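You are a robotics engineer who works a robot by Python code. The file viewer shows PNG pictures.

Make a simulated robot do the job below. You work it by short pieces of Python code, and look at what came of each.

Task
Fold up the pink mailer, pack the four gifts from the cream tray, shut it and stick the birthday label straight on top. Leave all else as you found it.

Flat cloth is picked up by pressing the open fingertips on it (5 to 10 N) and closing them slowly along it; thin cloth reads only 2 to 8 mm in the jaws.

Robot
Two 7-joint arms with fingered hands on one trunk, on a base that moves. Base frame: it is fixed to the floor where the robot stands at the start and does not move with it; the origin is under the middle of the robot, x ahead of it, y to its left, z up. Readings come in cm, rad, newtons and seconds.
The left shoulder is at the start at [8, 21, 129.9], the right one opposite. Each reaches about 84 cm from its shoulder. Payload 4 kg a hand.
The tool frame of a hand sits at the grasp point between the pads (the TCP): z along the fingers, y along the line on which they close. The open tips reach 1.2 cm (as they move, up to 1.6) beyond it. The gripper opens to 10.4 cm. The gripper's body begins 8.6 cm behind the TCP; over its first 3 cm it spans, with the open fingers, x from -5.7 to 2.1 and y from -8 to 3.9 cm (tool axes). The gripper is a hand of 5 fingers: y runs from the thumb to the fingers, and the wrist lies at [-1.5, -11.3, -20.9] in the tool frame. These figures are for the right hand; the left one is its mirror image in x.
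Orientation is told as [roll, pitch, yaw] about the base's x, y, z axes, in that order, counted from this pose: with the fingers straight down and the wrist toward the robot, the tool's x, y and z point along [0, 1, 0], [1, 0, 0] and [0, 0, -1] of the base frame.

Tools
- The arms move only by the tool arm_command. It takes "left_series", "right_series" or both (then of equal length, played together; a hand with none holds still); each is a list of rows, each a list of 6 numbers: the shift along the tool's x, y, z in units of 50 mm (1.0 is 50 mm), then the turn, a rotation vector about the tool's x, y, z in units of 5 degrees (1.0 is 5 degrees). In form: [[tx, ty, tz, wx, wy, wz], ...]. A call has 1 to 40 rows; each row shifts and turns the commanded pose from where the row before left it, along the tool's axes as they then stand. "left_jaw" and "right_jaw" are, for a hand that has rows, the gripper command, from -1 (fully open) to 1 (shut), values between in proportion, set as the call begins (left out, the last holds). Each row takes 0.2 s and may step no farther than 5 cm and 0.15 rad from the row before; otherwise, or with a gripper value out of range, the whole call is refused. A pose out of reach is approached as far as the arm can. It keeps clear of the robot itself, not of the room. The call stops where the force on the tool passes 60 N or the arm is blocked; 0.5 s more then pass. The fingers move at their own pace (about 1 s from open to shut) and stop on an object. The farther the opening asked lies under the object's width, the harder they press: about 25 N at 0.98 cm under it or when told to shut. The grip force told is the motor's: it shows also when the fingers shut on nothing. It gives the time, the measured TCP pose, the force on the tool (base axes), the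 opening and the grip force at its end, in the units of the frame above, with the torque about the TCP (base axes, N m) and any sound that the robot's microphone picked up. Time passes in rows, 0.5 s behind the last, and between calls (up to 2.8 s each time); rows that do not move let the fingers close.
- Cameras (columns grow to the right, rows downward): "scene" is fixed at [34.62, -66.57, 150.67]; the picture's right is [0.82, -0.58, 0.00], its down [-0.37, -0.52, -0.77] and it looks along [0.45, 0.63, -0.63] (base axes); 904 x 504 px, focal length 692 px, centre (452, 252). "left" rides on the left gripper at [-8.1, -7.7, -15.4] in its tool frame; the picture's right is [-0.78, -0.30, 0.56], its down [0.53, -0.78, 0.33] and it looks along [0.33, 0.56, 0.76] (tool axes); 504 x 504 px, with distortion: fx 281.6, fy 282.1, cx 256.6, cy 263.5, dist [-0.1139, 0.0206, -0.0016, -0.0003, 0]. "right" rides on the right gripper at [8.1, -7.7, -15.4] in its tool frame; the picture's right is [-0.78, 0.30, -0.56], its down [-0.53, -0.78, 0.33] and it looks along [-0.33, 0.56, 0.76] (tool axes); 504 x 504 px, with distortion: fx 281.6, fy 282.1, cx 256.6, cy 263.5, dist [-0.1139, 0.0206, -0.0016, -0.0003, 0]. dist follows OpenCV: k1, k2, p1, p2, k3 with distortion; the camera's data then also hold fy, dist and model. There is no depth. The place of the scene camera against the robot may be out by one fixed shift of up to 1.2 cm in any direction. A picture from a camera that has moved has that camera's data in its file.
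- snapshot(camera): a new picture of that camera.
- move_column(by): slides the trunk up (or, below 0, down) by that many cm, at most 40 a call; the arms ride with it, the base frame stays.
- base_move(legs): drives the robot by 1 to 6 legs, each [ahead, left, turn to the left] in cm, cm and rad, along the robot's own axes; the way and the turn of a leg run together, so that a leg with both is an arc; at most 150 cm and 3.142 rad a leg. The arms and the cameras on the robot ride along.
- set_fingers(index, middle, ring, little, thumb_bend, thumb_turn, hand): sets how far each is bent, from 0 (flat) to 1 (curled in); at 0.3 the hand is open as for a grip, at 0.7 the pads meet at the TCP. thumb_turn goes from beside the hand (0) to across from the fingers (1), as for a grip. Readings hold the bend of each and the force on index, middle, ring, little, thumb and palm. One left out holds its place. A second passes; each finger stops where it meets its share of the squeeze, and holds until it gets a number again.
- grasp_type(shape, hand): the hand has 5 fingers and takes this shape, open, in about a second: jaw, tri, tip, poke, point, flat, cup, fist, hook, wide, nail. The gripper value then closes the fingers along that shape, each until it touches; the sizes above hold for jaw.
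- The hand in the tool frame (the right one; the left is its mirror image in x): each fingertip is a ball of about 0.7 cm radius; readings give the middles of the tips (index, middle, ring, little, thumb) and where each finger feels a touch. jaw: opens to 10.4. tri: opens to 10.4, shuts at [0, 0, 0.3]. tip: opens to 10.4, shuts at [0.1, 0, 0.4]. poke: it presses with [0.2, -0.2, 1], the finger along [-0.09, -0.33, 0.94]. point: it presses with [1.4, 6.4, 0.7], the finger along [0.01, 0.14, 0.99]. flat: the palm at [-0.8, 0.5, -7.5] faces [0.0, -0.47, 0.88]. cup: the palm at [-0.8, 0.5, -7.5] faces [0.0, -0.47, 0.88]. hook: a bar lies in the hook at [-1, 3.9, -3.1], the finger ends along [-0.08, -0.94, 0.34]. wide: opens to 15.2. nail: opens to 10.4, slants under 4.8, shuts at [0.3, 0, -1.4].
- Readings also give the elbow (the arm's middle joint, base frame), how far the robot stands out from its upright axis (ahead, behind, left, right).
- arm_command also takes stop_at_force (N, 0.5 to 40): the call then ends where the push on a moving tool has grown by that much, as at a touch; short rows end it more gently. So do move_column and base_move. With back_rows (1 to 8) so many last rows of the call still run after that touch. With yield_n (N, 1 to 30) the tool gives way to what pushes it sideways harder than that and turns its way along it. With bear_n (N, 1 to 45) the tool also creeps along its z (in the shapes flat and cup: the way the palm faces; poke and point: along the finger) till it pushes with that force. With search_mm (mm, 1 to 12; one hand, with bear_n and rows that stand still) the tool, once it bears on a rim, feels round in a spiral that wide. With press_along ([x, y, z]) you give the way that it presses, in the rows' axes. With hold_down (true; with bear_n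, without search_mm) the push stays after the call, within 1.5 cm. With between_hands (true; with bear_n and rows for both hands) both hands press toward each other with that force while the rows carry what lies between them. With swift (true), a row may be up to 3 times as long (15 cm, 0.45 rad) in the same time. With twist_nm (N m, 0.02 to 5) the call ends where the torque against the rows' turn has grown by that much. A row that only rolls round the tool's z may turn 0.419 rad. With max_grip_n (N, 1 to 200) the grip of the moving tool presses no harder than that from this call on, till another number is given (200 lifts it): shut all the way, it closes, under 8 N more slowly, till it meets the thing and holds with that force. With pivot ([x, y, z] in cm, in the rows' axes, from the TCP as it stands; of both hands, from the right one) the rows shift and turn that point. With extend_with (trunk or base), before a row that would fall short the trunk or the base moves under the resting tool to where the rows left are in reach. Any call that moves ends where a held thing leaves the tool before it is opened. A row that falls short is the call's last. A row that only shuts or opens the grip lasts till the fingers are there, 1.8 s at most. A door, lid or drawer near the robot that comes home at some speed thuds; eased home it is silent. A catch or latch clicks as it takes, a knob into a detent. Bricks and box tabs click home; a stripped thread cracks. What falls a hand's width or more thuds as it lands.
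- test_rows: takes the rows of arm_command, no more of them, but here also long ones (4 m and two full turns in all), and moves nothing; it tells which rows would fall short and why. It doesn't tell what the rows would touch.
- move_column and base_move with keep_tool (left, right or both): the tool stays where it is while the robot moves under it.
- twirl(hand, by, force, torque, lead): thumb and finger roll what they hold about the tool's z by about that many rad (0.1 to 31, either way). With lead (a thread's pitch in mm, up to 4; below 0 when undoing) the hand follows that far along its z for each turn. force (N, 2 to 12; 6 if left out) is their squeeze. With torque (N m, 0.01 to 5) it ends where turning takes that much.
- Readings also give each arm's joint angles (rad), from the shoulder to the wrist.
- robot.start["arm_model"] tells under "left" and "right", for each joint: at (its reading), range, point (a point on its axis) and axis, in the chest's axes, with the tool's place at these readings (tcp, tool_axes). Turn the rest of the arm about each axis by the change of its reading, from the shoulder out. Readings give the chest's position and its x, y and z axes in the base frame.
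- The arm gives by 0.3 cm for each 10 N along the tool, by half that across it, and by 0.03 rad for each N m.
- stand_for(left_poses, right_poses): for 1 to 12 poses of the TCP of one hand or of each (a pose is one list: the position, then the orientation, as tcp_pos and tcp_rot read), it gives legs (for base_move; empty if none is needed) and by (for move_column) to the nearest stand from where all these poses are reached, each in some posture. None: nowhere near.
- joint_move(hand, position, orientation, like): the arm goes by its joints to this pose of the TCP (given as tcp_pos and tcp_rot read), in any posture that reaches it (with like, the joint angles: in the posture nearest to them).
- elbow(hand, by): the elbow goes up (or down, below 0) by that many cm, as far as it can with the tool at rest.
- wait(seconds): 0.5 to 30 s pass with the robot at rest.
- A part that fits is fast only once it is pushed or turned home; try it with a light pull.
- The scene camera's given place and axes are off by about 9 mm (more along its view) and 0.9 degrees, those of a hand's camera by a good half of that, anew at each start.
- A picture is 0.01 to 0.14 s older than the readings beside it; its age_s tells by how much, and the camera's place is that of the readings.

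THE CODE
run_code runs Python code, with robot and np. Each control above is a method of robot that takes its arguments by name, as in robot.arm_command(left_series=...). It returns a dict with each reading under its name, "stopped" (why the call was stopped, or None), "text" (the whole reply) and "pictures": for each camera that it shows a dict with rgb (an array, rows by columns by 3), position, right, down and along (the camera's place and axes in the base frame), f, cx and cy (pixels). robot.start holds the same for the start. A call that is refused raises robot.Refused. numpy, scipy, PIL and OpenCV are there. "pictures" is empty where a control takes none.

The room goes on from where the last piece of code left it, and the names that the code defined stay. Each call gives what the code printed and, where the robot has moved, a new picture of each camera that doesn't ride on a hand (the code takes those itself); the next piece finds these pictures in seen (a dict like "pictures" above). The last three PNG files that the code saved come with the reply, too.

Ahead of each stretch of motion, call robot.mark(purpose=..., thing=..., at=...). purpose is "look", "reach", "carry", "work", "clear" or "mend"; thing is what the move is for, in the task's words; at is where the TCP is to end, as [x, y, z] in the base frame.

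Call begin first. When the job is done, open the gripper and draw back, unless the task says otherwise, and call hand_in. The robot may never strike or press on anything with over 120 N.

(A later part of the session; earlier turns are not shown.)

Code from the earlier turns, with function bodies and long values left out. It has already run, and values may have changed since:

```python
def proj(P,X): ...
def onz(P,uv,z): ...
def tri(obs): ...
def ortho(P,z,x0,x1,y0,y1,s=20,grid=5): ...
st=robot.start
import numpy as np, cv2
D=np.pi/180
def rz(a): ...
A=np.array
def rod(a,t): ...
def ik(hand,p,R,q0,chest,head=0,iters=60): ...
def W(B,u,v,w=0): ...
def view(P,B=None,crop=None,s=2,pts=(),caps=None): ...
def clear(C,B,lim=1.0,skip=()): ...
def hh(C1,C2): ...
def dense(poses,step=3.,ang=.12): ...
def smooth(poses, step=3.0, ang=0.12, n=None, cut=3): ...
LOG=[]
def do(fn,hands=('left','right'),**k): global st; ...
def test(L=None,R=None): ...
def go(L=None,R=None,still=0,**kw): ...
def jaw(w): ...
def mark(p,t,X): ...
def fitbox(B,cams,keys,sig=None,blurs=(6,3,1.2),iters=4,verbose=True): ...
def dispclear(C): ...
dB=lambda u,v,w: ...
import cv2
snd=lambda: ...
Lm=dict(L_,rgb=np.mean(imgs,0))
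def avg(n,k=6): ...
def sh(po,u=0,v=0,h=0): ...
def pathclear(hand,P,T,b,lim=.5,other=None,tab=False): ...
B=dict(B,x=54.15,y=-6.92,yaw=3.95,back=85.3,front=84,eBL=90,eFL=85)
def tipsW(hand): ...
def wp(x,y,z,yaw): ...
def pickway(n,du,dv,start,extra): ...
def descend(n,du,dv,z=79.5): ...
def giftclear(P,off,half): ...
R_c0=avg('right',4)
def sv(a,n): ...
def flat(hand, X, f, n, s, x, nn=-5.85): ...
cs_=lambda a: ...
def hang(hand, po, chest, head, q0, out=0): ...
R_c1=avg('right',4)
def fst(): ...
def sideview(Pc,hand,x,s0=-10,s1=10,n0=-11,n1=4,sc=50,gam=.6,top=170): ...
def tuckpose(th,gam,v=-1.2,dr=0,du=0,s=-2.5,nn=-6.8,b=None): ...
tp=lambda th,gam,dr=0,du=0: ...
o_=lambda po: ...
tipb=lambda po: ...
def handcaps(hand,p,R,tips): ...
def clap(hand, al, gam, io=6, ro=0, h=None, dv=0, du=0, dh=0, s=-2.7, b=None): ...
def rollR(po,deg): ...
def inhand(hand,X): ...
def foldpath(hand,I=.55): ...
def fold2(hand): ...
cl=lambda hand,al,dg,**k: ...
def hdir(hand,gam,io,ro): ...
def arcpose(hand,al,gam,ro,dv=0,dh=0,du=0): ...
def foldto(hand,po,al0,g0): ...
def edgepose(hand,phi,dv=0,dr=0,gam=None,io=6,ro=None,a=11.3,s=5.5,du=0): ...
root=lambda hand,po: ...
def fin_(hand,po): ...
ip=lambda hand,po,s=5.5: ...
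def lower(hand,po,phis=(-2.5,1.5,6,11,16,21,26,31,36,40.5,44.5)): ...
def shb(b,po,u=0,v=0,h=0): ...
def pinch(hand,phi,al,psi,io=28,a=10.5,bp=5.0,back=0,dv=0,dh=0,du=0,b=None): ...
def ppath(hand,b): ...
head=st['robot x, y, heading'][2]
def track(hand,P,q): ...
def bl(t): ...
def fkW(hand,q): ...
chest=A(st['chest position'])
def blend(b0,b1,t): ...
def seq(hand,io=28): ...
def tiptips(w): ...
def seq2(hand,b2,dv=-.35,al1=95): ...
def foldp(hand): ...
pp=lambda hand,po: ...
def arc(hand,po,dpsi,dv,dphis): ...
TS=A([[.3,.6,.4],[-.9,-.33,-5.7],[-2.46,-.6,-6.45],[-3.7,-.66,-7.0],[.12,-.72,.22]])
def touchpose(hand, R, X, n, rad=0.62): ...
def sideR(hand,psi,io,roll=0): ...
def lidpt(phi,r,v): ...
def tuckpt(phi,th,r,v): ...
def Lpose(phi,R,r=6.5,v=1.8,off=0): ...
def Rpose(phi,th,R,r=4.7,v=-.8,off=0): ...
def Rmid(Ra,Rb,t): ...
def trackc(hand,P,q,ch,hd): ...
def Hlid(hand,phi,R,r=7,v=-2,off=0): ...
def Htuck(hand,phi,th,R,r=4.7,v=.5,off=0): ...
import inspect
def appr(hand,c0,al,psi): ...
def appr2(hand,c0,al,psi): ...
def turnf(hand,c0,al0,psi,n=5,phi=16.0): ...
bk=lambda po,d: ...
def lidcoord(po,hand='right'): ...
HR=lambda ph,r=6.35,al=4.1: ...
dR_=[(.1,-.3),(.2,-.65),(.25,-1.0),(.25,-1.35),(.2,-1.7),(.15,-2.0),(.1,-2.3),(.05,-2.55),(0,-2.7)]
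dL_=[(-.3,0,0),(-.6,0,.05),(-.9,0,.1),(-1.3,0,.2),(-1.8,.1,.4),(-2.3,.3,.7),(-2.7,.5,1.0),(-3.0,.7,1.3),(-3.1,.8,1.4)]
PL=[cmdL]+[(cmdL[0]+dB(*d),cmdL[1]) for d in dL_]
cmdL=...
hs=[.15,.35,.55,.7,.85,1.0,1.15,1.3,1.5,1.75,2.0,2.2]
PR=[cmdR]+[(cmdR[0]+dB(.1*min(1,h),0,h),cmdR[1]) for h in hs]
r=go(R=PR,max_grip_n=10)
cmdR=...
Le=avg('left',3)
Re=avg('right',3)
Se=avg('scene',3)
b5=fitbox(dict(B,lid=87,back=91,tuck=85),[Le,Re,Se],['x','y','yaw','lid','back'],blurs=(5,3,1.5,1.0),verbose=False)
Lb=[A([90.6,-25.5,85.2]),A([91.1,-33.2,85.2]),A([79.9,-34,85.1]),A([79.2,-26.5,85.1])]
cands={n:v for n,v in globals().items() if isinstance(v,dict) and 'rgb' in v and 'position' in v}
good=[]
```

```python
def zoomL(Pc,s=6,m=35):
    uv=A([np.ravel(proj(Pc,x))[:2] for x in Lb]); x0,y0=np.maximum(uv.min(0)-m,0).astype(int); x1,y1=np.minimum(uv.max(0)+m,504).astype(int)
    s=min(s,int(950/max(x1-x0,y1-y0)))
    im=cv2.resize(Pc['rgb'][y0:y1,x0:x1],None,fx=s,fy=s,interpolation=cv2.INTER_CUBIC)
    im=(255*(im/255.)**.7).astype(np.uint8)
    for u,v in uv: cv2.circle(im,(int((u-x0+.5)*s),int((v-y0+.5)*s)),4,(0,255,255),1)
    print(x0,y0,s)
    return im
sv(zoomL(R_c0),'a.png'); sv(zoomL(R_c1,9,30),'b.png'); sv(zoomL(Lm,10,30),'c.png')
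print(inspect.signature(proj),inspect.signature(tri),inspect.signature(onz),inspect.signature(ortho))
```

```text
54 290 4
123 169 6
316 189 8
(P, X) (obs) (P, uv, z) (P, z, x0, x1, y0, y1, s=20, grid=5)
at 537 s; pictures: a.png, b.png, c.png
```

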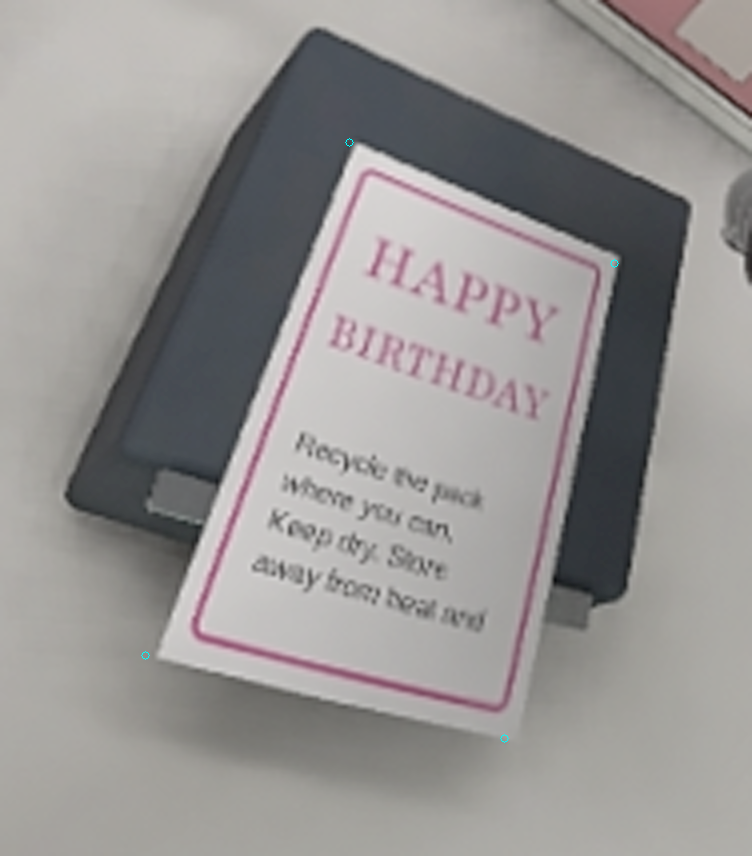

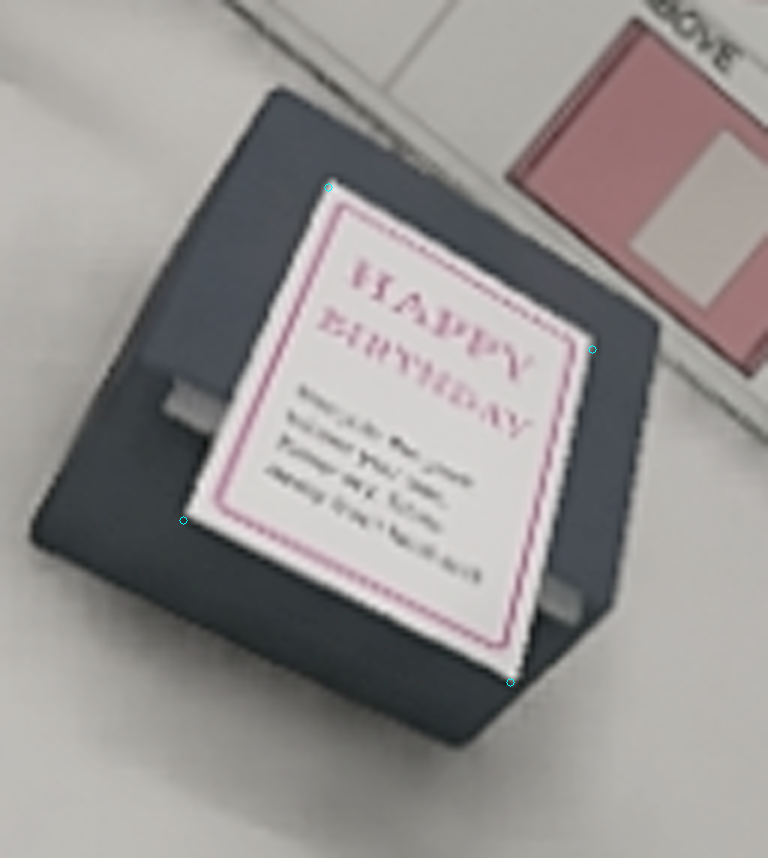

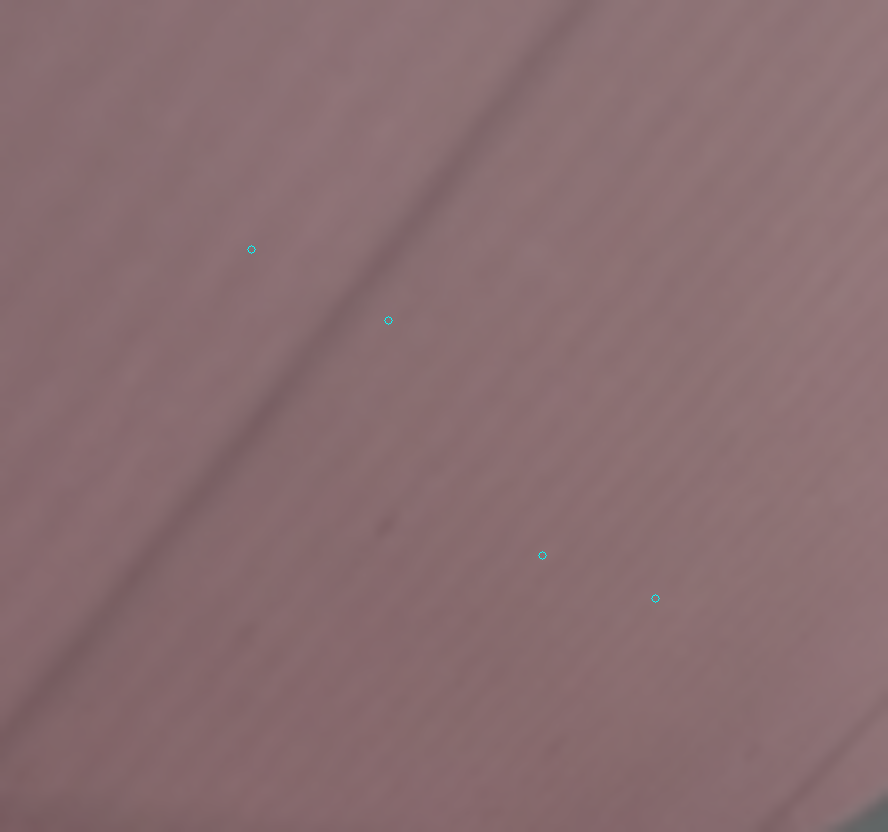

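```python
def px(o,s,p): return (o[0]+p[0]/s-.5,o[1]+p[1]/s-.5)
pts={'BL':((354,143),(333,180),(453,180)),'BR':((620,260),(595,342),(740,378)),'FR':((515,738),(518,680),(382,664)),'FL':((158,657),(187,513),(98,438)),'barL':((147,510),(163,410),(132,355)),'barR':((587,628),(576,625),(510,635))}
LBm={}
for k,(a,b,c) in pts.items():
    o=[(R_c0,px((54,290),4,a)),(R_c1,px((123,169),6,b)),(Se,px((535,280),6,c))]
    print(k,tri(o),'|',tri(o[:2]))
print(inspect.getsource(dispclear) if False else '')
print(TS); print(tiptips(2.5))
for n in ('TF','FL_'): print(n,globals()[n])
```

```text
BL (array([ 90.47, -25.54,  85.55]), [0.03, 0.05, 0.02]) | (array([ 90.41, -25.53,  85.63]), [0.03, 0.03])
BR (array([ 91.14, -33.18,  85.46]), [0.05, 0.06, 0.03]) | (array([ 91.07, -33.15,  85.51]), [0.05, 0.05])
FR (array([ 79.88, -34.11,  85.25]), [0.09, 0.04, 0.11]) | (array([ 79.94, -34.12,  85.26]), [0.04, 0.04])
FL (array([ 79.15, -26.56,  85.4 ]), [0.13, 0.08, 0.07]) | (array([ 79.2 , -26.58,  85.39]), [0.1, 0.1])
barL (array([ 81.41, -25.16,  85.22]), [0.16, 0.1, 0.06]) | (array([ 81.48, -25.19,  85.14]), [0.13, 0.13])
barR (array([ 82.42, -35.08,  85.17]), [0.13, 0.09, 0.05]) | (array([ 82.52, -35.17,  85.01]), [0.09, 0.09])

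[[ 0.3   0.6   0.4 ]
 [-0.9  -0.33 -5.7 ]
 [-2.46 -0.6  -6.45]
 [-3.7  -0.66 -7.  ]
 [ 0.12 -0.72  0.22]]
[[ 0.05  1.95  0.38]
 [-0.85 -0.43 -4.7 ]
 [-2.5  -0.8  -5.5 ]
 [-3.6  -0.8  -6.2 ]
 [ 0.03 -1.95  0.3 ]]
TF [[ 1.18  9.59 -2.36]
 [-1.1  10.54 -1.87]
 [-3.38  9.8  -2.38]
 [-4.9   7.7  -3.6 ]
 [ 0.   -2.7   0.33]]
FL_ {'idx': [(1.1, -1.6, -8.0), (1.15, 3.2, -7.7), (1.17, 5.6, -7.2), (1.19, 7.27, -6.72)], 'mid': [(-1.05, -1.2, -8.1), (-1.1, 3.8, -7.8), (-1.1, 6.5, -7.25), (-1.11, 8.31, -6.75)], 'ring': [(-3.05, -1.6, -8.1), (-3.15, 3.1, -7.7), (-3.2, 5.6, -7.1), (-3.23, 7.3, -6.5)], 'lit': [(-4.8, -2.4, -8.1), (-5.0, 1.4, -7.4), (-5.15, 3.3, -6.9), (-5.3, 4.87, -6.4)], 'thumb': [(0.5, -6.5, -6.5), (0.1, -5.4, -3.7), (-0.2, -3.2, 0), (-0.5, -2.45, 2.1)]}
at 537 s; pictures: none, as the robot has not moved
```

```python
for c in handcaps('right',np.zeros(3),np.eye(3),TS): print(c[0],np.round(c[1],2),np.round(c[2],2),c[3])
print(robot.start['arm_model']['right'].keys() if hasattr(robot.start['arm_model']['right'],'keys') else '')
am=robot.start['arm_model']['right']
print(str(am)[:1500])
# earlier readings for tri / jaw shapes
seen_=set()
for fn,k,r_ in LOG:
    for h in ('left','right'):
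        shp=r_.get(h+'_shape'); w=r_.get(h+'_gripper_width')
        if shp and (h,shp,round(w)) not in seen_ and w<4 and h=='right':
            seen_.add((h,shp,round(w))); print(h,shp,w,r_.get(h+'_fingertips'),r_.get(h+'_bend'))
```

```text
idx1 [ 1.   1.5 -7. ] [ 0.67  3.47 -3.23] 0.95
idx2 [ 0.67  3.47 -3.23] [ 0.43  2.32 -0.74] 0.85
idx3 [ 0.43  2.32 -0.74] [0.3 0.6 0.4] 0.72
mid1 [-1.   2.  -6.8] [-0.95  2.63 -2.63] 0.95
mid2 [-0.95  2.63 -2.63] [-0.92  1.21 -3.52] 0.85
mid3 [-0.92  1.21 -3.52] [-0.9  -0.33 -5.7 ] 0.72
ring1 [-2.9  1.5 -7. ] [-2.69  1.51 -2.94] 0.95
ring2 [-2.69  1.51 -2.94] [-2.54  0.42 -4.08] 0.85
ring3 [-2.54  0.42 -4.08] [-2.46 -0.6  -6.45] 0.72
lit1 [-4.7  0.4 -7.4] [-4.23  1.1  -4.05] 0.95
lit2 [-4.23  1.1  -4.05] [-3.88  0.31 -5.02] 0.85
lit3 [-3.88  0.31 -5.02] [-3.7  -0.66 -7.  ] 0.72
thumb1 [ 0.3 -2.3 -9.3] [ 0.22 -3.12 -4.57] 1.35
thumb2 [ 0.22 -3.12 -4.57] [ 0.15 -2.02 -1.32] 1.0
thumb3 [ 0.15 -2.02 -1.32] [ 0.12 -0.72  0.22] 0.78
palm [ 0.7  1.5 -8.4] [ -0.01  -4.3  -11.6 ] 1.6
palm [-1.7  1.5 -8.4] [ -1.69  -4.3  -11.6 ] 1.6
palm [-4.2  1.5 -8.4] [ -3.44  -4.3  -11.6 ] 1.6
wrist [ -1.5  -5.8 -13.6] [ -1.5 -11.3 -20.9] 4.2
cam [  8.1  -8.2 -16.4] [  5.   -8.2 -16.8] 2.4
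dict_keys(['at', 'range', 'point', 'axis', 'slides', 'tcp', 'tool_axes'])
{'at': [0.26372, 0.2166, -0.05358, 2.43753, 0.14975, -2.01202, -0.09721], 'range': [[-1.8675, 1.8675], [-1.15192, 2.16421], [-2.56563, 2.56563], [0.03491, 2.56563], [-2.86234, 2.86234], [-2.00713, 2.00713], [-3.00197, 3.00197]], 'point': [[7.71, -20.99, 7.03], [7.72, -20.99, 0.03], [9.61, -21.49, -8.76], [12.1, -22.27, -29.69], [14.77, -22.73, -20.27], [24.12, -24.53, -2.23], [28.36, -24.54, -7.8]], 'axis': [[0.0021, -0.0001, -1.0], [-0.2607, -0.9654, -0.0005], [0.2096, -0.0561, -0.9762], [-0.2099, -0.9777, 0.0112], [0.4584, -0.0883, 0.8843], [-0.0788, -0.9952, -0.0586], [0.6048, -0.001, -0.7964]], 'slides': [False, False, False, False, False, False, False], 'tcp': [35.55, -23.05, -23.11], 'tool_axes': [[0.0016, 1.0, -0.0001], [1.0, -0.0016, 0.0037], [0.0037, -0.0001, -1.0]]}
right flat 0.0 [[1.06, 9.37, -2.26], [-1.13, 10.27, -1.56], [-3.34, 9.52, -2.18], [-5.27, 7.18, -3.22], [4.89, 5.07, -4.44]] [0.0, 0.03, 0.03, 0.05, 0.32, 0.08]
right wide 2.76 [[0.71, 2.22, 0.27], [-1.12, 2.35, 0.27], [-2.73, 3.19, -0.05], [-4.15, 3.86, -1.15], [0.04, -0.65, 0.02]] [0.59, 0.58, 0.51, 0.47, 0.63, 1.0]
right wide 2.33 [[0.59, 1.91, 0.34], [-1.1, 1.93, 0.17], [-2.7, 2.07, -0.1], [-4.22, 3.84, -1.2], [-0.04, -0.5, 0.03]] [0.62, 0.61, 0.6, 0.48, 0.65, 1.0]
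right fingers 0.68 [[0.61, 1.98, 0.29], [-1.08, 2.19, 0.24], [-2.84, 1.86, 0.1], [-4.31, 3.49, -1.31], [-0.02, -0.09, -0.17]] [0.61, 0.6, 0.61, 0.51, 0.76, 1.0]
right fingers 2.22 [[0.54, 2.41, 0.42], [-1.11, 2.38, 0.18], [-2.66, 2.44, 0.01], [-4.99, 6.85, -2.95], [-0.34, -1.05, 0.13]] [0.57, 0.59, 0.58, 0.15, 0.64, 1.0]
right fingers 3.06 [[0.54, 2.41, 0.42], [-1.11, 2.38, 0.18], [-2.85, 2.29, -0.03], [-5.09, 6.9, -2.79], [-0.67, -1.86, 0.41]] [0.57, 0.59, 0.58, 0.13, 0.66, 1.0]
right fingers 0.46 [[0.64, 0.82, -0.06], [-1.06, 0.16, -0.74], [-2.42, -0.7, -1.27], [-4.78, 6.61, -2.64], [1.0, -1.02, 0.37]] [0.71, 0.75, 0.77, 0.16, 0.71, 0.97]
right fingers 3.88 [[0.94, 2.89, 0.25], [-1.41, 2.21, 0.09], [-2.75, 1.81, -0.1], [-4.85, 6.79, -2.68], [0.22, -2.49, 0.44]] [0.54, 0.6, 0.62, 0.12, 0.6, 1.0]
right tip 2.62 [[0.04, 1.79, 0.32], [-0.97, -0.32, -4.77], [-2.42, -0.72, -5.64], [-3.62, -0.76, -6.28], [-0.01, -1.67, 0.27]] [0.62, 0.94, 0.96, 0.97, 0.61, 1.0]
right tip 0.0 [[0.34, 0.56, 0.42], [-0.9, -0.31, -5.72], [-2.46, -0.6, -6.5], [-3.65, -0.67, -6.97], [0.12, -0.78, 0.2]] [0.7, 1.0, 1.0, 1.0, 0.69, 1.0]
at 537 s; pictures: none, as the robot has not moved
```

```python
LY=4.9; LF=A([79.52,-30.33,85.36]); ld=A([np.cos(LY*D),np.sin(LY*D),0])
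def supR(yaw,be,roll=0):
    c,s_=cs_(be); Q=rz(yaw); z=Q@A([c,0,-s_]); y=Q@A([-s_,0,-c]); R=np.c_[np.cross(y,z),y,z]
    return rod(z,roll*D)@R
PG=A([-.2,0,.35])
def gpose(X,R): return (A(X)-R@PG,R)
Rg=supR(LY,5)
G=gpose(LF+1.2*ld,Rg); G0=gpose(LF-4.5*ld+A([0,0,.3]),Rg)
def tritips(w):
    T=tiptips(max(w,.01)).copy() if w>0 else TS.copy(); T[0]=[.6,w/2+.7,.4]; T[1]=[-1.1,w/2+.7,.4]; T[4]=[-.2,-w/2-.7,.3]; return T
qR=A(st['right_joint angles']); qL=A(st['left_joint angles'])
R0=cmdR[1]
from scipy.spatial.transform import Rotation as Rot
print(np.degrees(np.linalg.norm(Rot.from_matrix(R0.T@Rg).as_rotvec())),np.round(Rot.from_matrix(Rg@R0.T).as_rotvec(),2))
keys=[cmdR,(A([93,-9,92.5]),Rmid(R0,Rg,.08)),(A([85,-20,94.5]),Rmid(R0,Rg,.4)),(A([75.5,-29,91]),Rmid(R0,Rg,.8)),(A([73,-31,86.5]),Rg),G0]
P=smooth(keys,step=3.5,ang=.14); print(len(P))
Qs,E,e=track('right',P+[G],qR); print(np.round(np.c_[Qs,E][::2],2),e)
t=test(R=P+[gpose(LF-1.5*ld,Rg),G])
for psi,io in ((35,42),(45,45),(55,45),(55,55),(65,50),(45,60)):
    Rl=sideR('left',psi,io); po=Hlid('left',93,Rl,5.0,0)
    Qs_,E_,e_=track('left',dense([cmdL,po]),qL)
    pl=gpose(W(B,-4.8,0,10.8),supR(B['yaw'],22))
    print(psi,io,np.round(Qs_[-1],2),np.round(E_[-1],1),round(e_,3),hh(handcaps('left',*po,TS),handcaps('right',*pl,tritips(0))),[(k,c,round(d,2)) for k,c,d in clear(handcaps('left',*po,TS),B,1.0)])
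q,e,el,wr=ik('right',*pl,Qs[-1],chest,head); print(np.round(q,2),e,el,wr)
print([(k,c,round(d,2)) for k,c,d in clear(handcaps('right',*pl,tritips(0)),B,1.5)])
```

```text
146.11317944681164 [-1.58 -0.99  1.74]
22
[[ -0.     0.81  -0.03   0.87   0.64  -1.31  -0.99  59.58 -19.53 103.05]
 [  0.04   0.81  -0.1    1.03   0.6   -1.45  -1.05  59.53 -20.65 103.03]
 [  0.13   0.75  -0.21   1.22   0.58  -1.57  -1.21  57.99 -22.52 101.88]
 [  0.25   0.67  -0.33   1.41   0.55  -1.65  -1.4   55.72 -24.46 100.53]
 [  0.39   0.58  -0.44   1.6    0.51  -1.7   -1.62  52.82 -26.08  99.17]
 [  0.52   0.45  -0.53   1.76   0.42  -1.69  -1.89  48.74 -26.15  97.43]
 [  0.69   0.28  -0.63   1.9    0.32  -1.62  -2.22  43.64 -24.69  95.89]
 [  1.02   0.06  -0.82   2.01   0.24  -1.5   -2.65  38.31 -20.74  95.15]
 [ -0.35  -0.18   0.65   2.06   0.33  -1.29  -2.98  32.36 -20.8   95.93]
 [ -0.78  -0.56   0.86   2.02   0.47  -0.87  -2.98  25.96 -30.45 100.49]
 [ -0.93  -0.78   0.81   1.9    0.45  -0.52  -2.98  24.93 -36.47 104.84]
 [ -1.23  -0.65   1.05   1.73   0.44  -0.57  -2.98  31.26 -36.89 101.94]] 0.029582363480254188
TEST: every row is in reach
right fingertips at the last pose, as now bent (base frame): [[80.4, -31.3, 85.9], [74.4, -30.3, 86.1], [73.5, -28.6, 86.3], [72.9, -27.6, 86.6], [80.1, -30.2, 85.1]]
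35 42 [-0.26  0.73 -1.01  0.94 -0.42 -1.23  2.61] [ 58.3  19.2 102.2] 0.002 (-6.5, 'wrist', 'wrist') [('lid', 'lit1', -0.45)]
45 45 [-0.07  0.79 -1.26  1.05 -0.23 -1.14  2.5 ] [ 60.2  23.  103.6] 0.002 (-6.5, 'wrist', 'wrist') [('lid', 'lit1', -0.16)]
55 45 [ 0.09  0.84 -1.45  1.12 -0.12 -0.97  2.43] [ 61.2  26.4 105. ] 0.004 (-3.3, 'wrist', 'wrist') [('lid', 'lit1', -0.2)]
55 55 [ 0.01  0.98 -1.5   1.07  0.14 -1.09  2.3 ] [ 64.   24.8 108.3] 0.007 (-4.5, 'wrist', 'wrist') [('lid', 'idx3', -0.08)]
65 50 [ 0.16  0.99 -1.64  1.14  0.12 -0.85  2.3 ] [ 63.8  28.4 108.9] 0.012 (-0.9, 'wrist', 'wrist') [('lid', 'idx3', -0.08)]
45 60 [-0.16  0.99 -1.35  0.93  0.15 -1.28  2.31] [ 64.1  20.5 108.4] 0.009 (-4.8, 'wrist', 'wrist') [('lid', 'idx3', -0.08)]
[-0.97  0.35  0.7   1.61 -0.32 -1.34 -2.98] 0.020552569591083803 [ 43.28 -11.49  96.5 ] [ 70.67  -5.69 107.43]
[('front', 'mid2', -0.25), ('lid', 'mid2', 0.54), ('tuck', 'mid2', 0.54)]
at 537 s; pictures: scene
```

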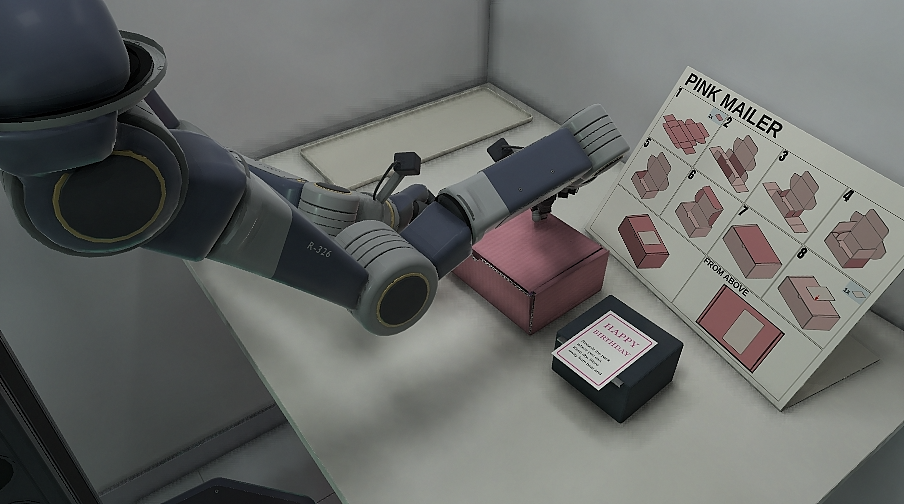

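```python
def segd(a,b,c,d,n=21):
    t=np.linspace(0,1,n)[:,None]; X=a+(b-a)*t; Y=c+(d-c)*t
    return np.sqrt(((X[:,None]-Y[None])**2).sum(-1)).min()
def armcaps(hand,po,q):
    q,e,el,wr=ik(hand,po[0],po[1],q,chest,head)
    s_=A(chest)+rz(np.degrees(head))@A([7.7,21 if hand=='left' else -21,0])
    return q,e,[('upper',s_,el,5.5),('fore',el,wr,4.8)]
PGL=A([-.1,0,.35])
def gposeL(X,R): return (A(X)-R@PGL,R)
lv=A([-ld[1],ld[0],0])
qR_,e,AR=armcaps('right',cmdR,qR); CRall=handcaps('right',*cmdR,TS)+AR
print(AR)
for yw in (-20,-30,-40,-50,-60):
    Rg=supR(LY+yw,7); G=gposeL(LF+1.2*ld+1.0*lv,Rg)
    Pp=dense([cmdL,(A([76,-18,90]),Rmid(cmdL[1],Rg,.7)),bk(G,4),G])
    Qs,E,e=track('left',Pp,qL)
    q,e2,AL=armcaps('left',G,Qs[-1]); CL=handcaps('left',*G,tiptips(2.5))
    print(yw,round(np.degrees(np.linalg.norm(Rot.from_matrix(cmdL[1].T@Rg).as_rotvec()))),np.round(q,2),round(e,3),np.round(AL[1][1],1),np.round(AL[1][2],1),hh(CL+AL,CRall),dispclear(CL),clear(CL,B,2))
    th=18; Rp=rod(dB(0,1,0),th*D)@supR(B['yaw']+yw,7); Gp=gposeL(W(B,-4.5,1.0,11.1),Rp)
    Qs2,E2,e=track('left',dense([G,sh(G,0,0,6),Gp]),q)
    print('   place',np.round(Qs2[-1],2),round(e,3),[(k,c,round(d,2)) for k,c,d in clear(handcaps('left',*Gp,TS),B,1.5)],hh(handcaps('left',*Gp,TS),CRall))
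```

```text
[('upper', array([ 38.08, -19.93, 125.15]), array([ 59.58, -19.53, 103.05]), 5.5), ('fore', array([ 59.58, -19.53, 103.05]), array([ 89.17, -18.81, 108.29]), 4.8)]
-20 102 [-1.23  1.23  2.55  0.28 -0.34  0.64  1.52] 9.507 [ 47.8  -5.1 116.7] [ 61.2 -25.6  99.2] (-8.3, 'fore', 'upper') (-0.8, 'idx2') []
   place [-1.01  1.74  2.54  1.38  1.85  0.33 -0.99] 0.029 [('front', 'idx2', 0.71), ('lid', 'idx2', 1.4), ('tuck', 'idx2', 1.44)] (4.5, 'wrist', 'cam')
-30 98 [-1.45  1.21  2.02  0.79 -1.51 -0.19  2.98] 4.806 [ 41.6  -6.3 116.6] [ 63.  -18.5  99.4] (-7.1, 'fore', 'upper') (-0.8, 'idx2') []
   place [-1.32  1.06  1.63  1.42 -0.62 -1.11  2.46] 5.342 [('front', 'idx1', 0.5), ('lid', 'idx2', 1.33), ('tuck', 'idx2', 1.33)] (5.3, 'thumb3', 'thumb2')
-40 94 [-1.41  1.23  2.08  0.75 -1.57 -0.18  2.98] 0.74 [ 42.2  -6.  116.1] [ 63.8 -18.6  99.2] (-7.1, 'fore', 'upper') (-0.8, 'idx2') []
   place [-1.24  0.98  1.55  1.41 -0.43 -1.26  2.29] 0.74 [('front', 'idx1', 0.32), ('lid', 'idx1', 1.07), ('tuck', 'idx1', 1.07)] (5.3, 'thumb3', 'thumb2')
-50 90 [-1.36  0.8   1.    0.81 -0.54 -0.58  2.97] 0.026 [ 41.9   1.7 103.6] [ 65.6 -16.4  99.2] (-3.9, 'fore', 'fore') (-0.8, 'idx2') []
   place [-0.47  0.45  0.16  1.37  0.39 -1.37  2.75] 0.01 [('front', 'idx1', 0.3), ('lid', 'idx1', 0.85), ('tuck', 'idx1', 0.87)] (5.3, 'thumb3', 'thumb2')
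-60 88 [-1.01  0.65  0.24  0.84  0.   -0.68  2.94] 0.01 [ 47.7   8.1 100.1] [ 68.  -14.   99.2] (-1.8, 'fore', 'fore') (-0.9, 'idx1') []
   place [ 0.05  0.54 -0.52  1.28  0.78 -1.3   2.7 ] 0.006 [('front', 'idx1', 0.54), ('lid', 'idx1', 0.63), ('tuck', 'idx1', 0.82)] (5.3, 'thumb3', 'thumb2')
at 537 s; pictures: none, as the robot has not moved
```

```python
PGR=A([.15,0,.35])
def gposeR(X,R): return (A(X)-R@PGR,R)
ang=lambda Ra,Rb: np.degrees(np.linalg.norm(Rot.from_matrix(Ra.T@Rb).as_rotvec()))
for yw in (20,30,40,50,60):
    Rg=supR(LY+yw,7); G=gposeR(LF+1.2*ld-1.0*lv,Rg)
    Rh=sideR('right',yw+5,50)
    Pp=dense([cmdR,(A([86,-22,96]),Rh),(G[0]-5*ld+A([0,0,1]),Rg),G])
    Qs,E,e=track('right',Pp,qR)
    q,e2,AR=armcaps('right',G,Qs[-1]); C=handcaps('right',*G,tiptips(2.5))
    print(yw,round(ang(cmdR[1],Rg)),round(ang(cmdR[1],Rh)),round(ang(Rh,Rg)),np.round(q,2),round(e,3),np.round(AR[1][1],1),np.round(AR[1][2],1),dispclear(C),'q6max',Qs[:,5].max().round(2))
    th=18; Rp=rod(dB(0,1,0),th*D)@supR(B['yaw']+yw,7); Gp=gposeR(W(B,-4.5,-1.0,11.1),Rp)
    Qs2,E2,e=track('right',dense([G,sh(G,0,0,6),Gp]),q)
    q,e2,AR=armcaps('right',Gp,Qs2[-1]); CR=handcaps('right',*Gp,TS)
    print('   place',np.round(Qs2[-1],2),round(e,3),[(k,c,round(d,2)) for k,c,d in clear(CR,B,1.5)])
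    for psi,io in ((35,48),(45,50),(55,50)):
        po=Hlid('left',93,sideR('left',psi,io),4.5,0); print('      ',psi,io,hh(handcaps('left',*po,TS),CR+AR))
```

```text
20 160 120 99 [ 0.05  0.07  0.66  1.58  0.7  -1.33  1.92] 0.001 [ 39.8 -18.3  95.1] [ 62.2 -38.   99.2] (-0.8, 'idx2') q6max -1.02
   place [-0.72  0.36  0.68  1.63  0.04 -1.47  2.8 ] 0.003 [('front', 'idx2', 0.71), ('lid', 'idx2', 1.41), ('tuck', 'idx2', 1.44)]
       35 48 (-4.9, 'wrist', 'wrist')
       45 50 (-2.1, 'wrist', 'wrist')
       55 50 (1.0, 'wrist', 'wrist')
30 167 110 99 [ 0.14  0.2   0.7   1.48  0.67 -1.52  1.7 ] 0.001 [ 43.8 -18.9  95.5] [ 63.7 -41.2  99.2] (-0.8, 'idx2') q6max -1.07
   place [-0.59  0.38  0.64  1.58  0.19 -1.54  2.59] 0.003 [('front', 'idx1', 0.52), ('lid', 'idx2', 1.34), ('tuck', 'idx2', 1.34)]
       35 48 (-2.6, 'wrist', 'wrist')
       45 50 (0.1, 'wrist', 'wrist')
       55 50 (1.0, 'thumb1', 'thumb3')
40 174 101 99 [ 0.24  0.32  0.68  1.35  0.6  -1.68  1.51] 0.001 [ 47.4 -20.3  96.3] [ 65.6 -44.   99.2] (-0.8, 'idx2') q6max -1.14
   place [-0.47  0.42  0.61  1.51  0.3  -1.62  2.38] 0.002 [('front', 'idx1', 0.32), ('lid', 'idx1', 1.09), ('tuck', 'idx1', 1.09)]
       35 48 (-0.4, 'wrist', 'wrist')
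       45 50 (0.7, 'thumb1', 'thumb3')
       55 50 (1.0, 'thumb1', 'thumb3')
50 179 92 99 [ 0.37  0.43  0.59  1.2   0.55 -1.78  1.36] 0.002 [ 50.  -22.5  97.3] [ 68.1 -46.4  99.2] (-0.8, 'idx2') q6max -1.23
   place [-0.34  0.49  0.57  1.39  0.38 -1.71  2.19] 0.002 [('front', 'idx1', 0.29), ('lid', 'idx1', 0.87), ('tuck', 'idx1', 0.88)]
       35 48 (0.4, 'thumb1', 'thumb3')
       45 50 (0.7, 'thumb1', 'thumb3')
       55 50 (1.0, 'thumb1', 'thumb3')
60 171 83 99 [ 0.49  0.53  0.44  1.04  0.53 -1.85  1.24] 0.03 [ 51.8 -25.2  98.5] [ 70.9 -48.4  99.2] (-0.9, 'idx1') q6max -1.31
   place [-0.22  0.56  0.5   1.25  0.44 -1.78  2.02] 0.003 [('front', 'idx1', 0.51), ('lid', 'idx1', 0.64), ('tuck', 'idx1', 0.81)]
       35 48 (0.4, 'thumb1', 'thumb3')
       45 50 (0.7, 'thumb1', 'thumb3')
       55 50 (1.0, 'thumb1', 'thumb3')
at 537 s; pictures: none, as the robot has not moved
```

```python
YW=28; PGR=A([-.2,0,.35])
Rg=supR(LY+YW,4); G=gposeR(LF+1.25*ld,Rg)
th=17; Rp=rod(dB(0,1,0),th*D)@supR(B['yaw']+YW,4); Gp=gposeR(W(B,-4.3,0,10.9),Rp)
qg=A([0.14,0.2,0.7,1.48,0.67,-1.52,1.7]); qg,e,_=armcaps('right',G,qg)
Qs2,E2,e=track('right',dense([G,sh(G,0,0,6),Gp]),qg); qp,e2,AR=armcaps('right',Gp,Qs2[-1]); CR=handcaps('right',*Gp,tritips(0))
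print(np.round(qg,2),np.round(qp,2),[(k,c,round(d,2)) for k,c,d in clear(CR,B,1.5)])
for psi,io,ro in ((60,55,0),(70,55,0),(80,55,0),(70,65,0),(85,65,0),(100,65,0),(60,55,-25),(60,55,25),(45,55,-30),(45,55,30),(70,60,-30),(70,60,30)):
    Rl=sideR('left',psi,io,ro); po=touchpose('left',Rl,A([3.8,0,8.2]),A([0,0,1.]))
    Qs_,E_,e_=track('left',dense([cmdL,sh(po,-3,7,5),po]),qL); q,e,AL=armcaps('left',po,Qs_[-1]); CL=handcaps('left',*po,TS)
    print(psi,io,ro,round(ang(cmdL[1],Rl)),np.round(q,2),np.round(E_[-1],1),round(E_[:,1].max(),1),round(e_,3),hh(CL+AL,CR+AR),[(k,c,round(d,2)) for k,c,d in clear(CL,B,1.5)])
```

```text
[ 0.09  0.15  0.72  1.49  0.74 -1.45  1.72] [-0.63  0.32  0.63  1.6   0.22 -1.42  2.64] [('front', 'mid2', -0.27), ('lid', 'mid2', 0.53), ('tuck', 'mid2', 0.53)]
60 55 0 29 [ 0.06  1.02 -1.56  1.07  0.21 -0.99  2.24] [ 64.7  25.9 109.6] 34.1 0.021 (1.4, 'thumb1', 'thumb3') [('lid', 'idx3', 0.44)]
70 55 0 38 [ 0.14  1.1  -1.7   1.1   0.33 -0.8   2.16] [ 65.7  28.2 112. ] 36.3 0.021 (1.8, 'thumb1', 'thumb3') [('lid', 'idx3', 0.44)]
80 55 0 47 [ 0.18  1.2  -1.85  1.08  0.48 -0.58  2.05] [ 66.6  29.4 114.8] 37.6 0.021 (2.4, 'thumb1', 'thumb3') [('lid', 'idx3', 0.44)]
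70 65 0 42 [ 0.04  1.17 -1.68  1.02  0.5  -0.94  1.98] [ 66.9  25.5 113.7] 33.9 0.015 (2.0, 'thumb1', 'thumb3') [('lid', 'idx3', 0.44)]
85 65 0 55 [ 0.11  1.27 -1.86  1.03  0.72 -0.65  1.76] [ 67.7  27.5 116.9] 35.9 0.012 (2.6, 'thumb1', 'thumb3') [('lid', 'idx3', 0.44)]
100 65 0 69 [ 0.11  1.38 -2.07  0.95  1.22 -0.35  1.3 ] [ 68.6  27.4 120.5] 36.7 0.019 (3.5, 'thumb1', 'thumb3') [('lid', 'idx3', 0.44)]
60 55 -25 22 [-0.12  0.98 -1.2   0.92  0.28 -1.22  2.3 ] [ 63.9  21.4 108. ] 29.1 0.006 (1.8, 'fore', 'wrist') [('lid', 'idx3', 0.44)]
60 55 25 49 [ 0.16  1.1  -1.81  1.08  0.02 -0.67  2.21] [ 65.6  28.8 112.1] 37.0 0.01 (2.5, 'cam', 'wrist') [('back', 'idx3', 1.37), ('lid', 'thumb3', 0.38)]
45 55 -30 26 [-0.36  0.97 -0.81  0.71  0.06 -1.38  2.48] [ 62.2  15.3 107.1] 22.9 0.003 (-0.2, 'fore', 'wrist') [('lid', 'idx3', 0.44)]
45 55 30 41 [ 0.07  1.03 -1.7   1.06 -0.06 -0.93  2.26] [ 65.   26.1 110.1] 34.6 0.015 (0.6, 'cam', 'wrist') [('back', 'idx3', 1.42), ('lid', 'thumb3', 0.38)]
70 60 -30 28 [-0.12  1.07 -1.28  0.86  0.48 -1.21  2.15] [ 65.4  21.4 110.3] 29.5 0.014 (3.0, 'thumb1', 'thumb3') [('lid', 'idx3', 0.44)]
70 60 30 64 [ 0.17  1.24 -1.97  1.04  0.18 -0.41  2.06] [ 67.1  29.1 116.1] 37.2 0.01 (3.3, 'thumb1', 'thumb3') [('back', 'idx3', 1.39), ('lid', 'thumb3', 0.38)]
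at 537 s; pictures: none, as the robot has not moved
```

```python
RLp=sideR('left',72,58)
Lpress=touchpose('left',RLp,A([3.8,0,7.8]),A([0,0,1.]))
Lwait=(W(B,0,9,14.5),RLp)
R0=cmdR[1]
rv=Rot.from_matrix(Rg@R0.T).as_rotvec(); a_=np.linalg.norm(rv); ax=rv/a_; print(np.degrees(a_),ax)
Rlong=lambda t: rod(-ax,(2*np.pi-a_)*t)@R0
print([np.round(Rlong(t)[:,2],2) for t in (.25,.5,.75)])
G0=(G[0]-5*A([*Rg[:2,2],0])+A([0,0,.3]),Rg)
from scipy.interpolate import CubicSpline,PchipInterpolator
def ease(n,k=2.0):
    v=np.minimum(1,np.minimum(np.arange(n)+.6,n-np.arange(n)-.4)/k); return np.r_[0,np.cumsum(v)/v.sum()]
n=27; T=ease(n)
cs=CubicSpline([0,.15,.45,.75,.9,1],[cmdR[0],[92,-10.5,92.3],[85,-21.5,95],[77.2,-31.3,91],[75.8,-33.2,87.3],G0[0]])
PR=[(cs(t),Rlong(t)) for t in T]; PR[0]=cmdR
print(max(ang(PR[i][1],PR[i+1][1]) for i in range(n))*D)
Qs,E,e=track('right',PR,qR); print(np.round(np.c_[Qs,E][::3],2),e)
csl=CubicSpline([0,.35,.7,1],[cmdL[0],W(B,-10,5,14.5),W(B,-5,9,15.5),Lwait[0]])
Tl=np.r_[ease(14),np.ones(n-14)]
PL=[(csl(t),Rmid(cmdL[1],RLp,t)) for t in Tl]; PL[0]=cmdL
QL,EL,e=track('left',PL,qL); print(np.round(np.c_[QL,EL][:15:3],2),e)
print('R box',pathclear('right',PR,tritips(3),B,2.5),'open',pathclear('right',PR[:4],tritips(10.4),B,2.5))
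print('L box',pathclear('left',PL,TS,B,2.5))
for i in range(0,n+1,2):
    _,_,AR=armcaps('right',PR[i],Qs[i]); _,_,AL=armcaps('left',PL[i],QL[i]); CR=handcaps('right',*PR[i],tritips(3 if i>3 else 10))
    print(i,hh(handcaps('left',*PL[i],TS)+AL,CR+AR),dispclear(CR),round(min(min(c[1][2],c[2][2])-c[3] for c in CR)-78,1))
t=test(L=PL,R=PR)
```

```text
165.79953234413483 [-0.49 -0.51  0.7 ]
[array([-0.22,  0.56, -0.8 ]), array([-0.04,  0.91, -0.41]), array([ 0.42,  0.9 , -0.1 ])]
0.1345014908534769
[[ -0.     0.81  -0.03   0.87   0.64  -1.31  -0.99  59.58 -19.53 103.05]
 [  0.04   0.79   0.04   0.94   0.66  -1.4   -0.76  59.23 -20.3  102.75]
 [  0.12   0.74   0.12   1.06   0.71  -1.51  -0.45  57.82 -21.57 101.64]
 [  0.21   0.65   0.19   1.18   0.76  -1.6   -0.14  55.49 -22.72 100.09]
 [  0.32   0.54   0.25   1.29   0.81  -1.66   0.15  52.54 -23.45  98.51]
 [  0.43   0.43   0.31   1.38   0.85  -1.71   0.43  49.37 -23.48  97.15]
 [  0.5    0.33   0.39   1.43   0.86  -1.73   0.7   46.57 -22.71  96.2 ]
 [  0.5    0.23   0.48   1.46   0.84  -1.71   0.99  44.29 -21.25  95.59]
 [  0.42   0.14   0.56   1.49   0.82  -1.62   1.33  42.15 -19.67  95.25]
 [  0.35   0.1    0.57   1.53   0.8   -1.55   1.65  40.86 -18.97  95.16]] 0.029266653755399004
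[[ -0.16   0.48  -1.12   1.44  -0.57  -1.58   2.55  52.47  22.15  98.17]
 [  0.08   0.53  -1.36   1.6   -0.46  -1.58   2.44  53.86  25.62  99.08]
 [  0.38   0.71  -1.6    1.75  -0.21  -1.49   2.32  56.84  31.51 102.53]
 [  0.53   0.95  -1.69   1.74   0.08  -1.27   2.21  59.48  36.54 107.94]
 [  0.53   1.15  -1.74   1.59   0.35  -1.     2.06  62.04  38.11 113.36]] 0.027410872604620964
R box {'back': (1.84, 'mid3', 0), 'lid': (1.34, 'thumb3', 0), 'table': (2.02, 'mid1', 27)} open {'back': (1.63, 'mid3', 0), 'lid': (1.21, 'thumb3', 0)}
L box {}
0 (2.7, 'fore', 'upper') (11.0, 'thumb3') 8.8
2 (4.7, 'fore', 'upper') (10.9, 'thumb3') 10.1
4 (9.4, 'fore', 'upper') (12.3, 'thumb2') 12.4
6 (13.0, 'thumb3', 'thumb3') (11.1, 'lit1') 13.7
8 (15.4, 'thumb3', 'idx3') (9.0, 'lit1') 14.5
10 (18.7, 'thumb3', 'idx3') (7.9, 'lit1') 14.8
12 (22.3, 'thumb2', 'idx3') (6.9, 'lit1') 14.3
14 (25.5, 'thumb2', 'idx3') (5.6, 'lit1') 13.0
16 (29.0, 'thumb2', 'thumb3') (4.1, 'lit1') 11.5
18 (31.0, 'upper', 'upper') (2.5, 'mid1') 9.9
20 (31.0, 'upper', 'upper') (1.2, 'mid2') 7.5
22 (31.0, 'upper', 'upper') (1.2, 'idx2') 5.1
24 (31.0, 'upper', 'upper') (1.5, 'idx3') 3.1
26 (31.0, 'upper', 'upper') (1.4, 'idx3') 2.1
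TEST: every row is in reach
left fingertips at the last pose, as now bent (base frame): [[90.1, 2.8, 92.6], [88.7, 6.8, 97.0], [87.8, 8.3, 96.8], [87.3, 9.5, 96.6], [90.0, 3.8, 92.1]]
right fingertips at the last pose, as now bent (base frame): [[76.7, -33.9, 86.2], [70.9, -35.9, 86.3], [69.3, -34.9, 86.5], [68.3, -34.2, 86.8], [76.0, -33.1, 85.4]]
at 537 s; pictures: scene
```

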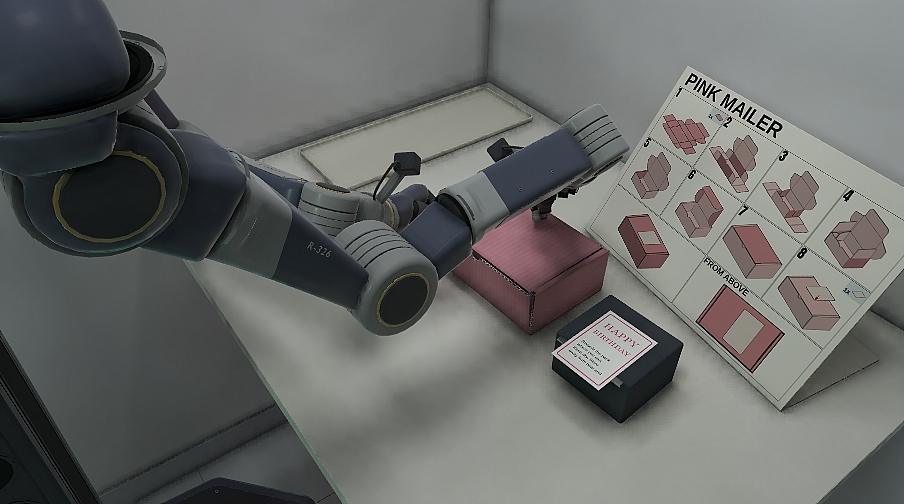

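```python
RLp=sideR('left',68,57)
Lwait=(W(B,0.5,8,14),RLp)
G0=(G[0]-5.5*A([*Rg[:2,2],0])+A([0,0,.4]),Rg)
cs=CubicSpline([0,.15,.45,.75,.9,1],[cmdR[0],[92,-10.5,92.5],[84.5,-21.5,96],[76,-31.3,92],[74.8,-33.3,87.8],G0[0]])
PR=[(cs(t),Rlong(t)) for t in T]; PR[0]=cmdR
csl=CubicSpline([0,.35,.7,1],[cmdL[0],W(B,-9.5,4,14),W(B,-4.5,7.3,15),Lwait[0]])
PL=[(csl(t),Rmid(cmdL[1],RLp,t)) for t in Tl]; PL[0]=cmdL
print(min(dispclear(handcaps('right',*p,tritips(2.8)))[0] for p in PR),pathclear('left',PL,TS,B,2.5),track('left',PL,qL)[1][:,1].max())
mark('reach','birthday label',PR[-1][0])
r=do('grasp_type',hands=('right',),shape='tri',hand='right')
print(st['right_fingertips'])
if r['stopped'] is None:
    r=go(L=PL,R=PR,right_jaw=jaw(2.8),max_grip_n=10)
    if r['stopped'] is None: cmdL=PL[-1]; cmdR=PR[-1]
print(st['right_fingertips'])
Le=avg('left',4);Re=avg('right',4);Se=avg('scene',3)
sv(view(Le,B,None,2),'l.png'); sv(view(Re,None,None,2,pts=Lb),'r.png')
```

```text
1.7 {} 36.19579713699004
t 538.1 stopped: None
  right p [93.98, -6.99, 88.26] rpy [ 3.2 -3.7 55.8] F [0.3, -0.5, 1.1] w 9.35 ff [0.0, 0.0, 0.0, 0.0, 0.1, 0.1] elb [59.01, -19.69, 103.6] q [-0.06  0.84 -0.04  0.82  0.64 -1.29 -0.98]
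[[0.82, 5.57, 0.31], [-0.88, 5.01, 0.56], [-2.53, -0.67, -5.91], [-3.58, -0.82, -6.27], [-0.04, -5.55, 0.31]]
t 544.1 stopped: None
  left p [90.87, 2.44, 91.91] rpy [-33.3   0.1  26. ] F [-0.3, -0.1, -0.5] w 0.0 ff [0.1, 0.0, 0.0, 0.0, 0.0, 0.1] elb [55.78, 30.66, 100.93] q [ 0.47  0.65 -1.16  1.54  0.1  -1.11  1.52]
  right p [75.98, -33.72, 85.72] rpy [   0.9   85.8 -146.4] F [0.7, -0.5, 0.3] w 2.83 ff [0.0, 0.1, 0.0, 0.0, 0.0, 0.0] elb [40.22, -19.02, 94.91] q [ 0.16  0.12  0.72  1.53  0.78 -1.55  1.65]
  > left joints allow a turn about the tool's z of: [6.283, -2.269]
  > right joints allow a turn about the tool's z of: [1.92, -1.047]
  err left [-0.13  0.14 -0.24] 0.5
  err right [ 0.01 -0.16 -0.06] 0.3
[[0.88, 2.1, 0.49], [-0.74, 2.01, 0.47], [-2.52, -0.77, -5.51], [-3.7, -0.83, -6.21], [0.0, -2.29, 0.31]]
at 544 s; pictures: scene, l.png, r.png
```

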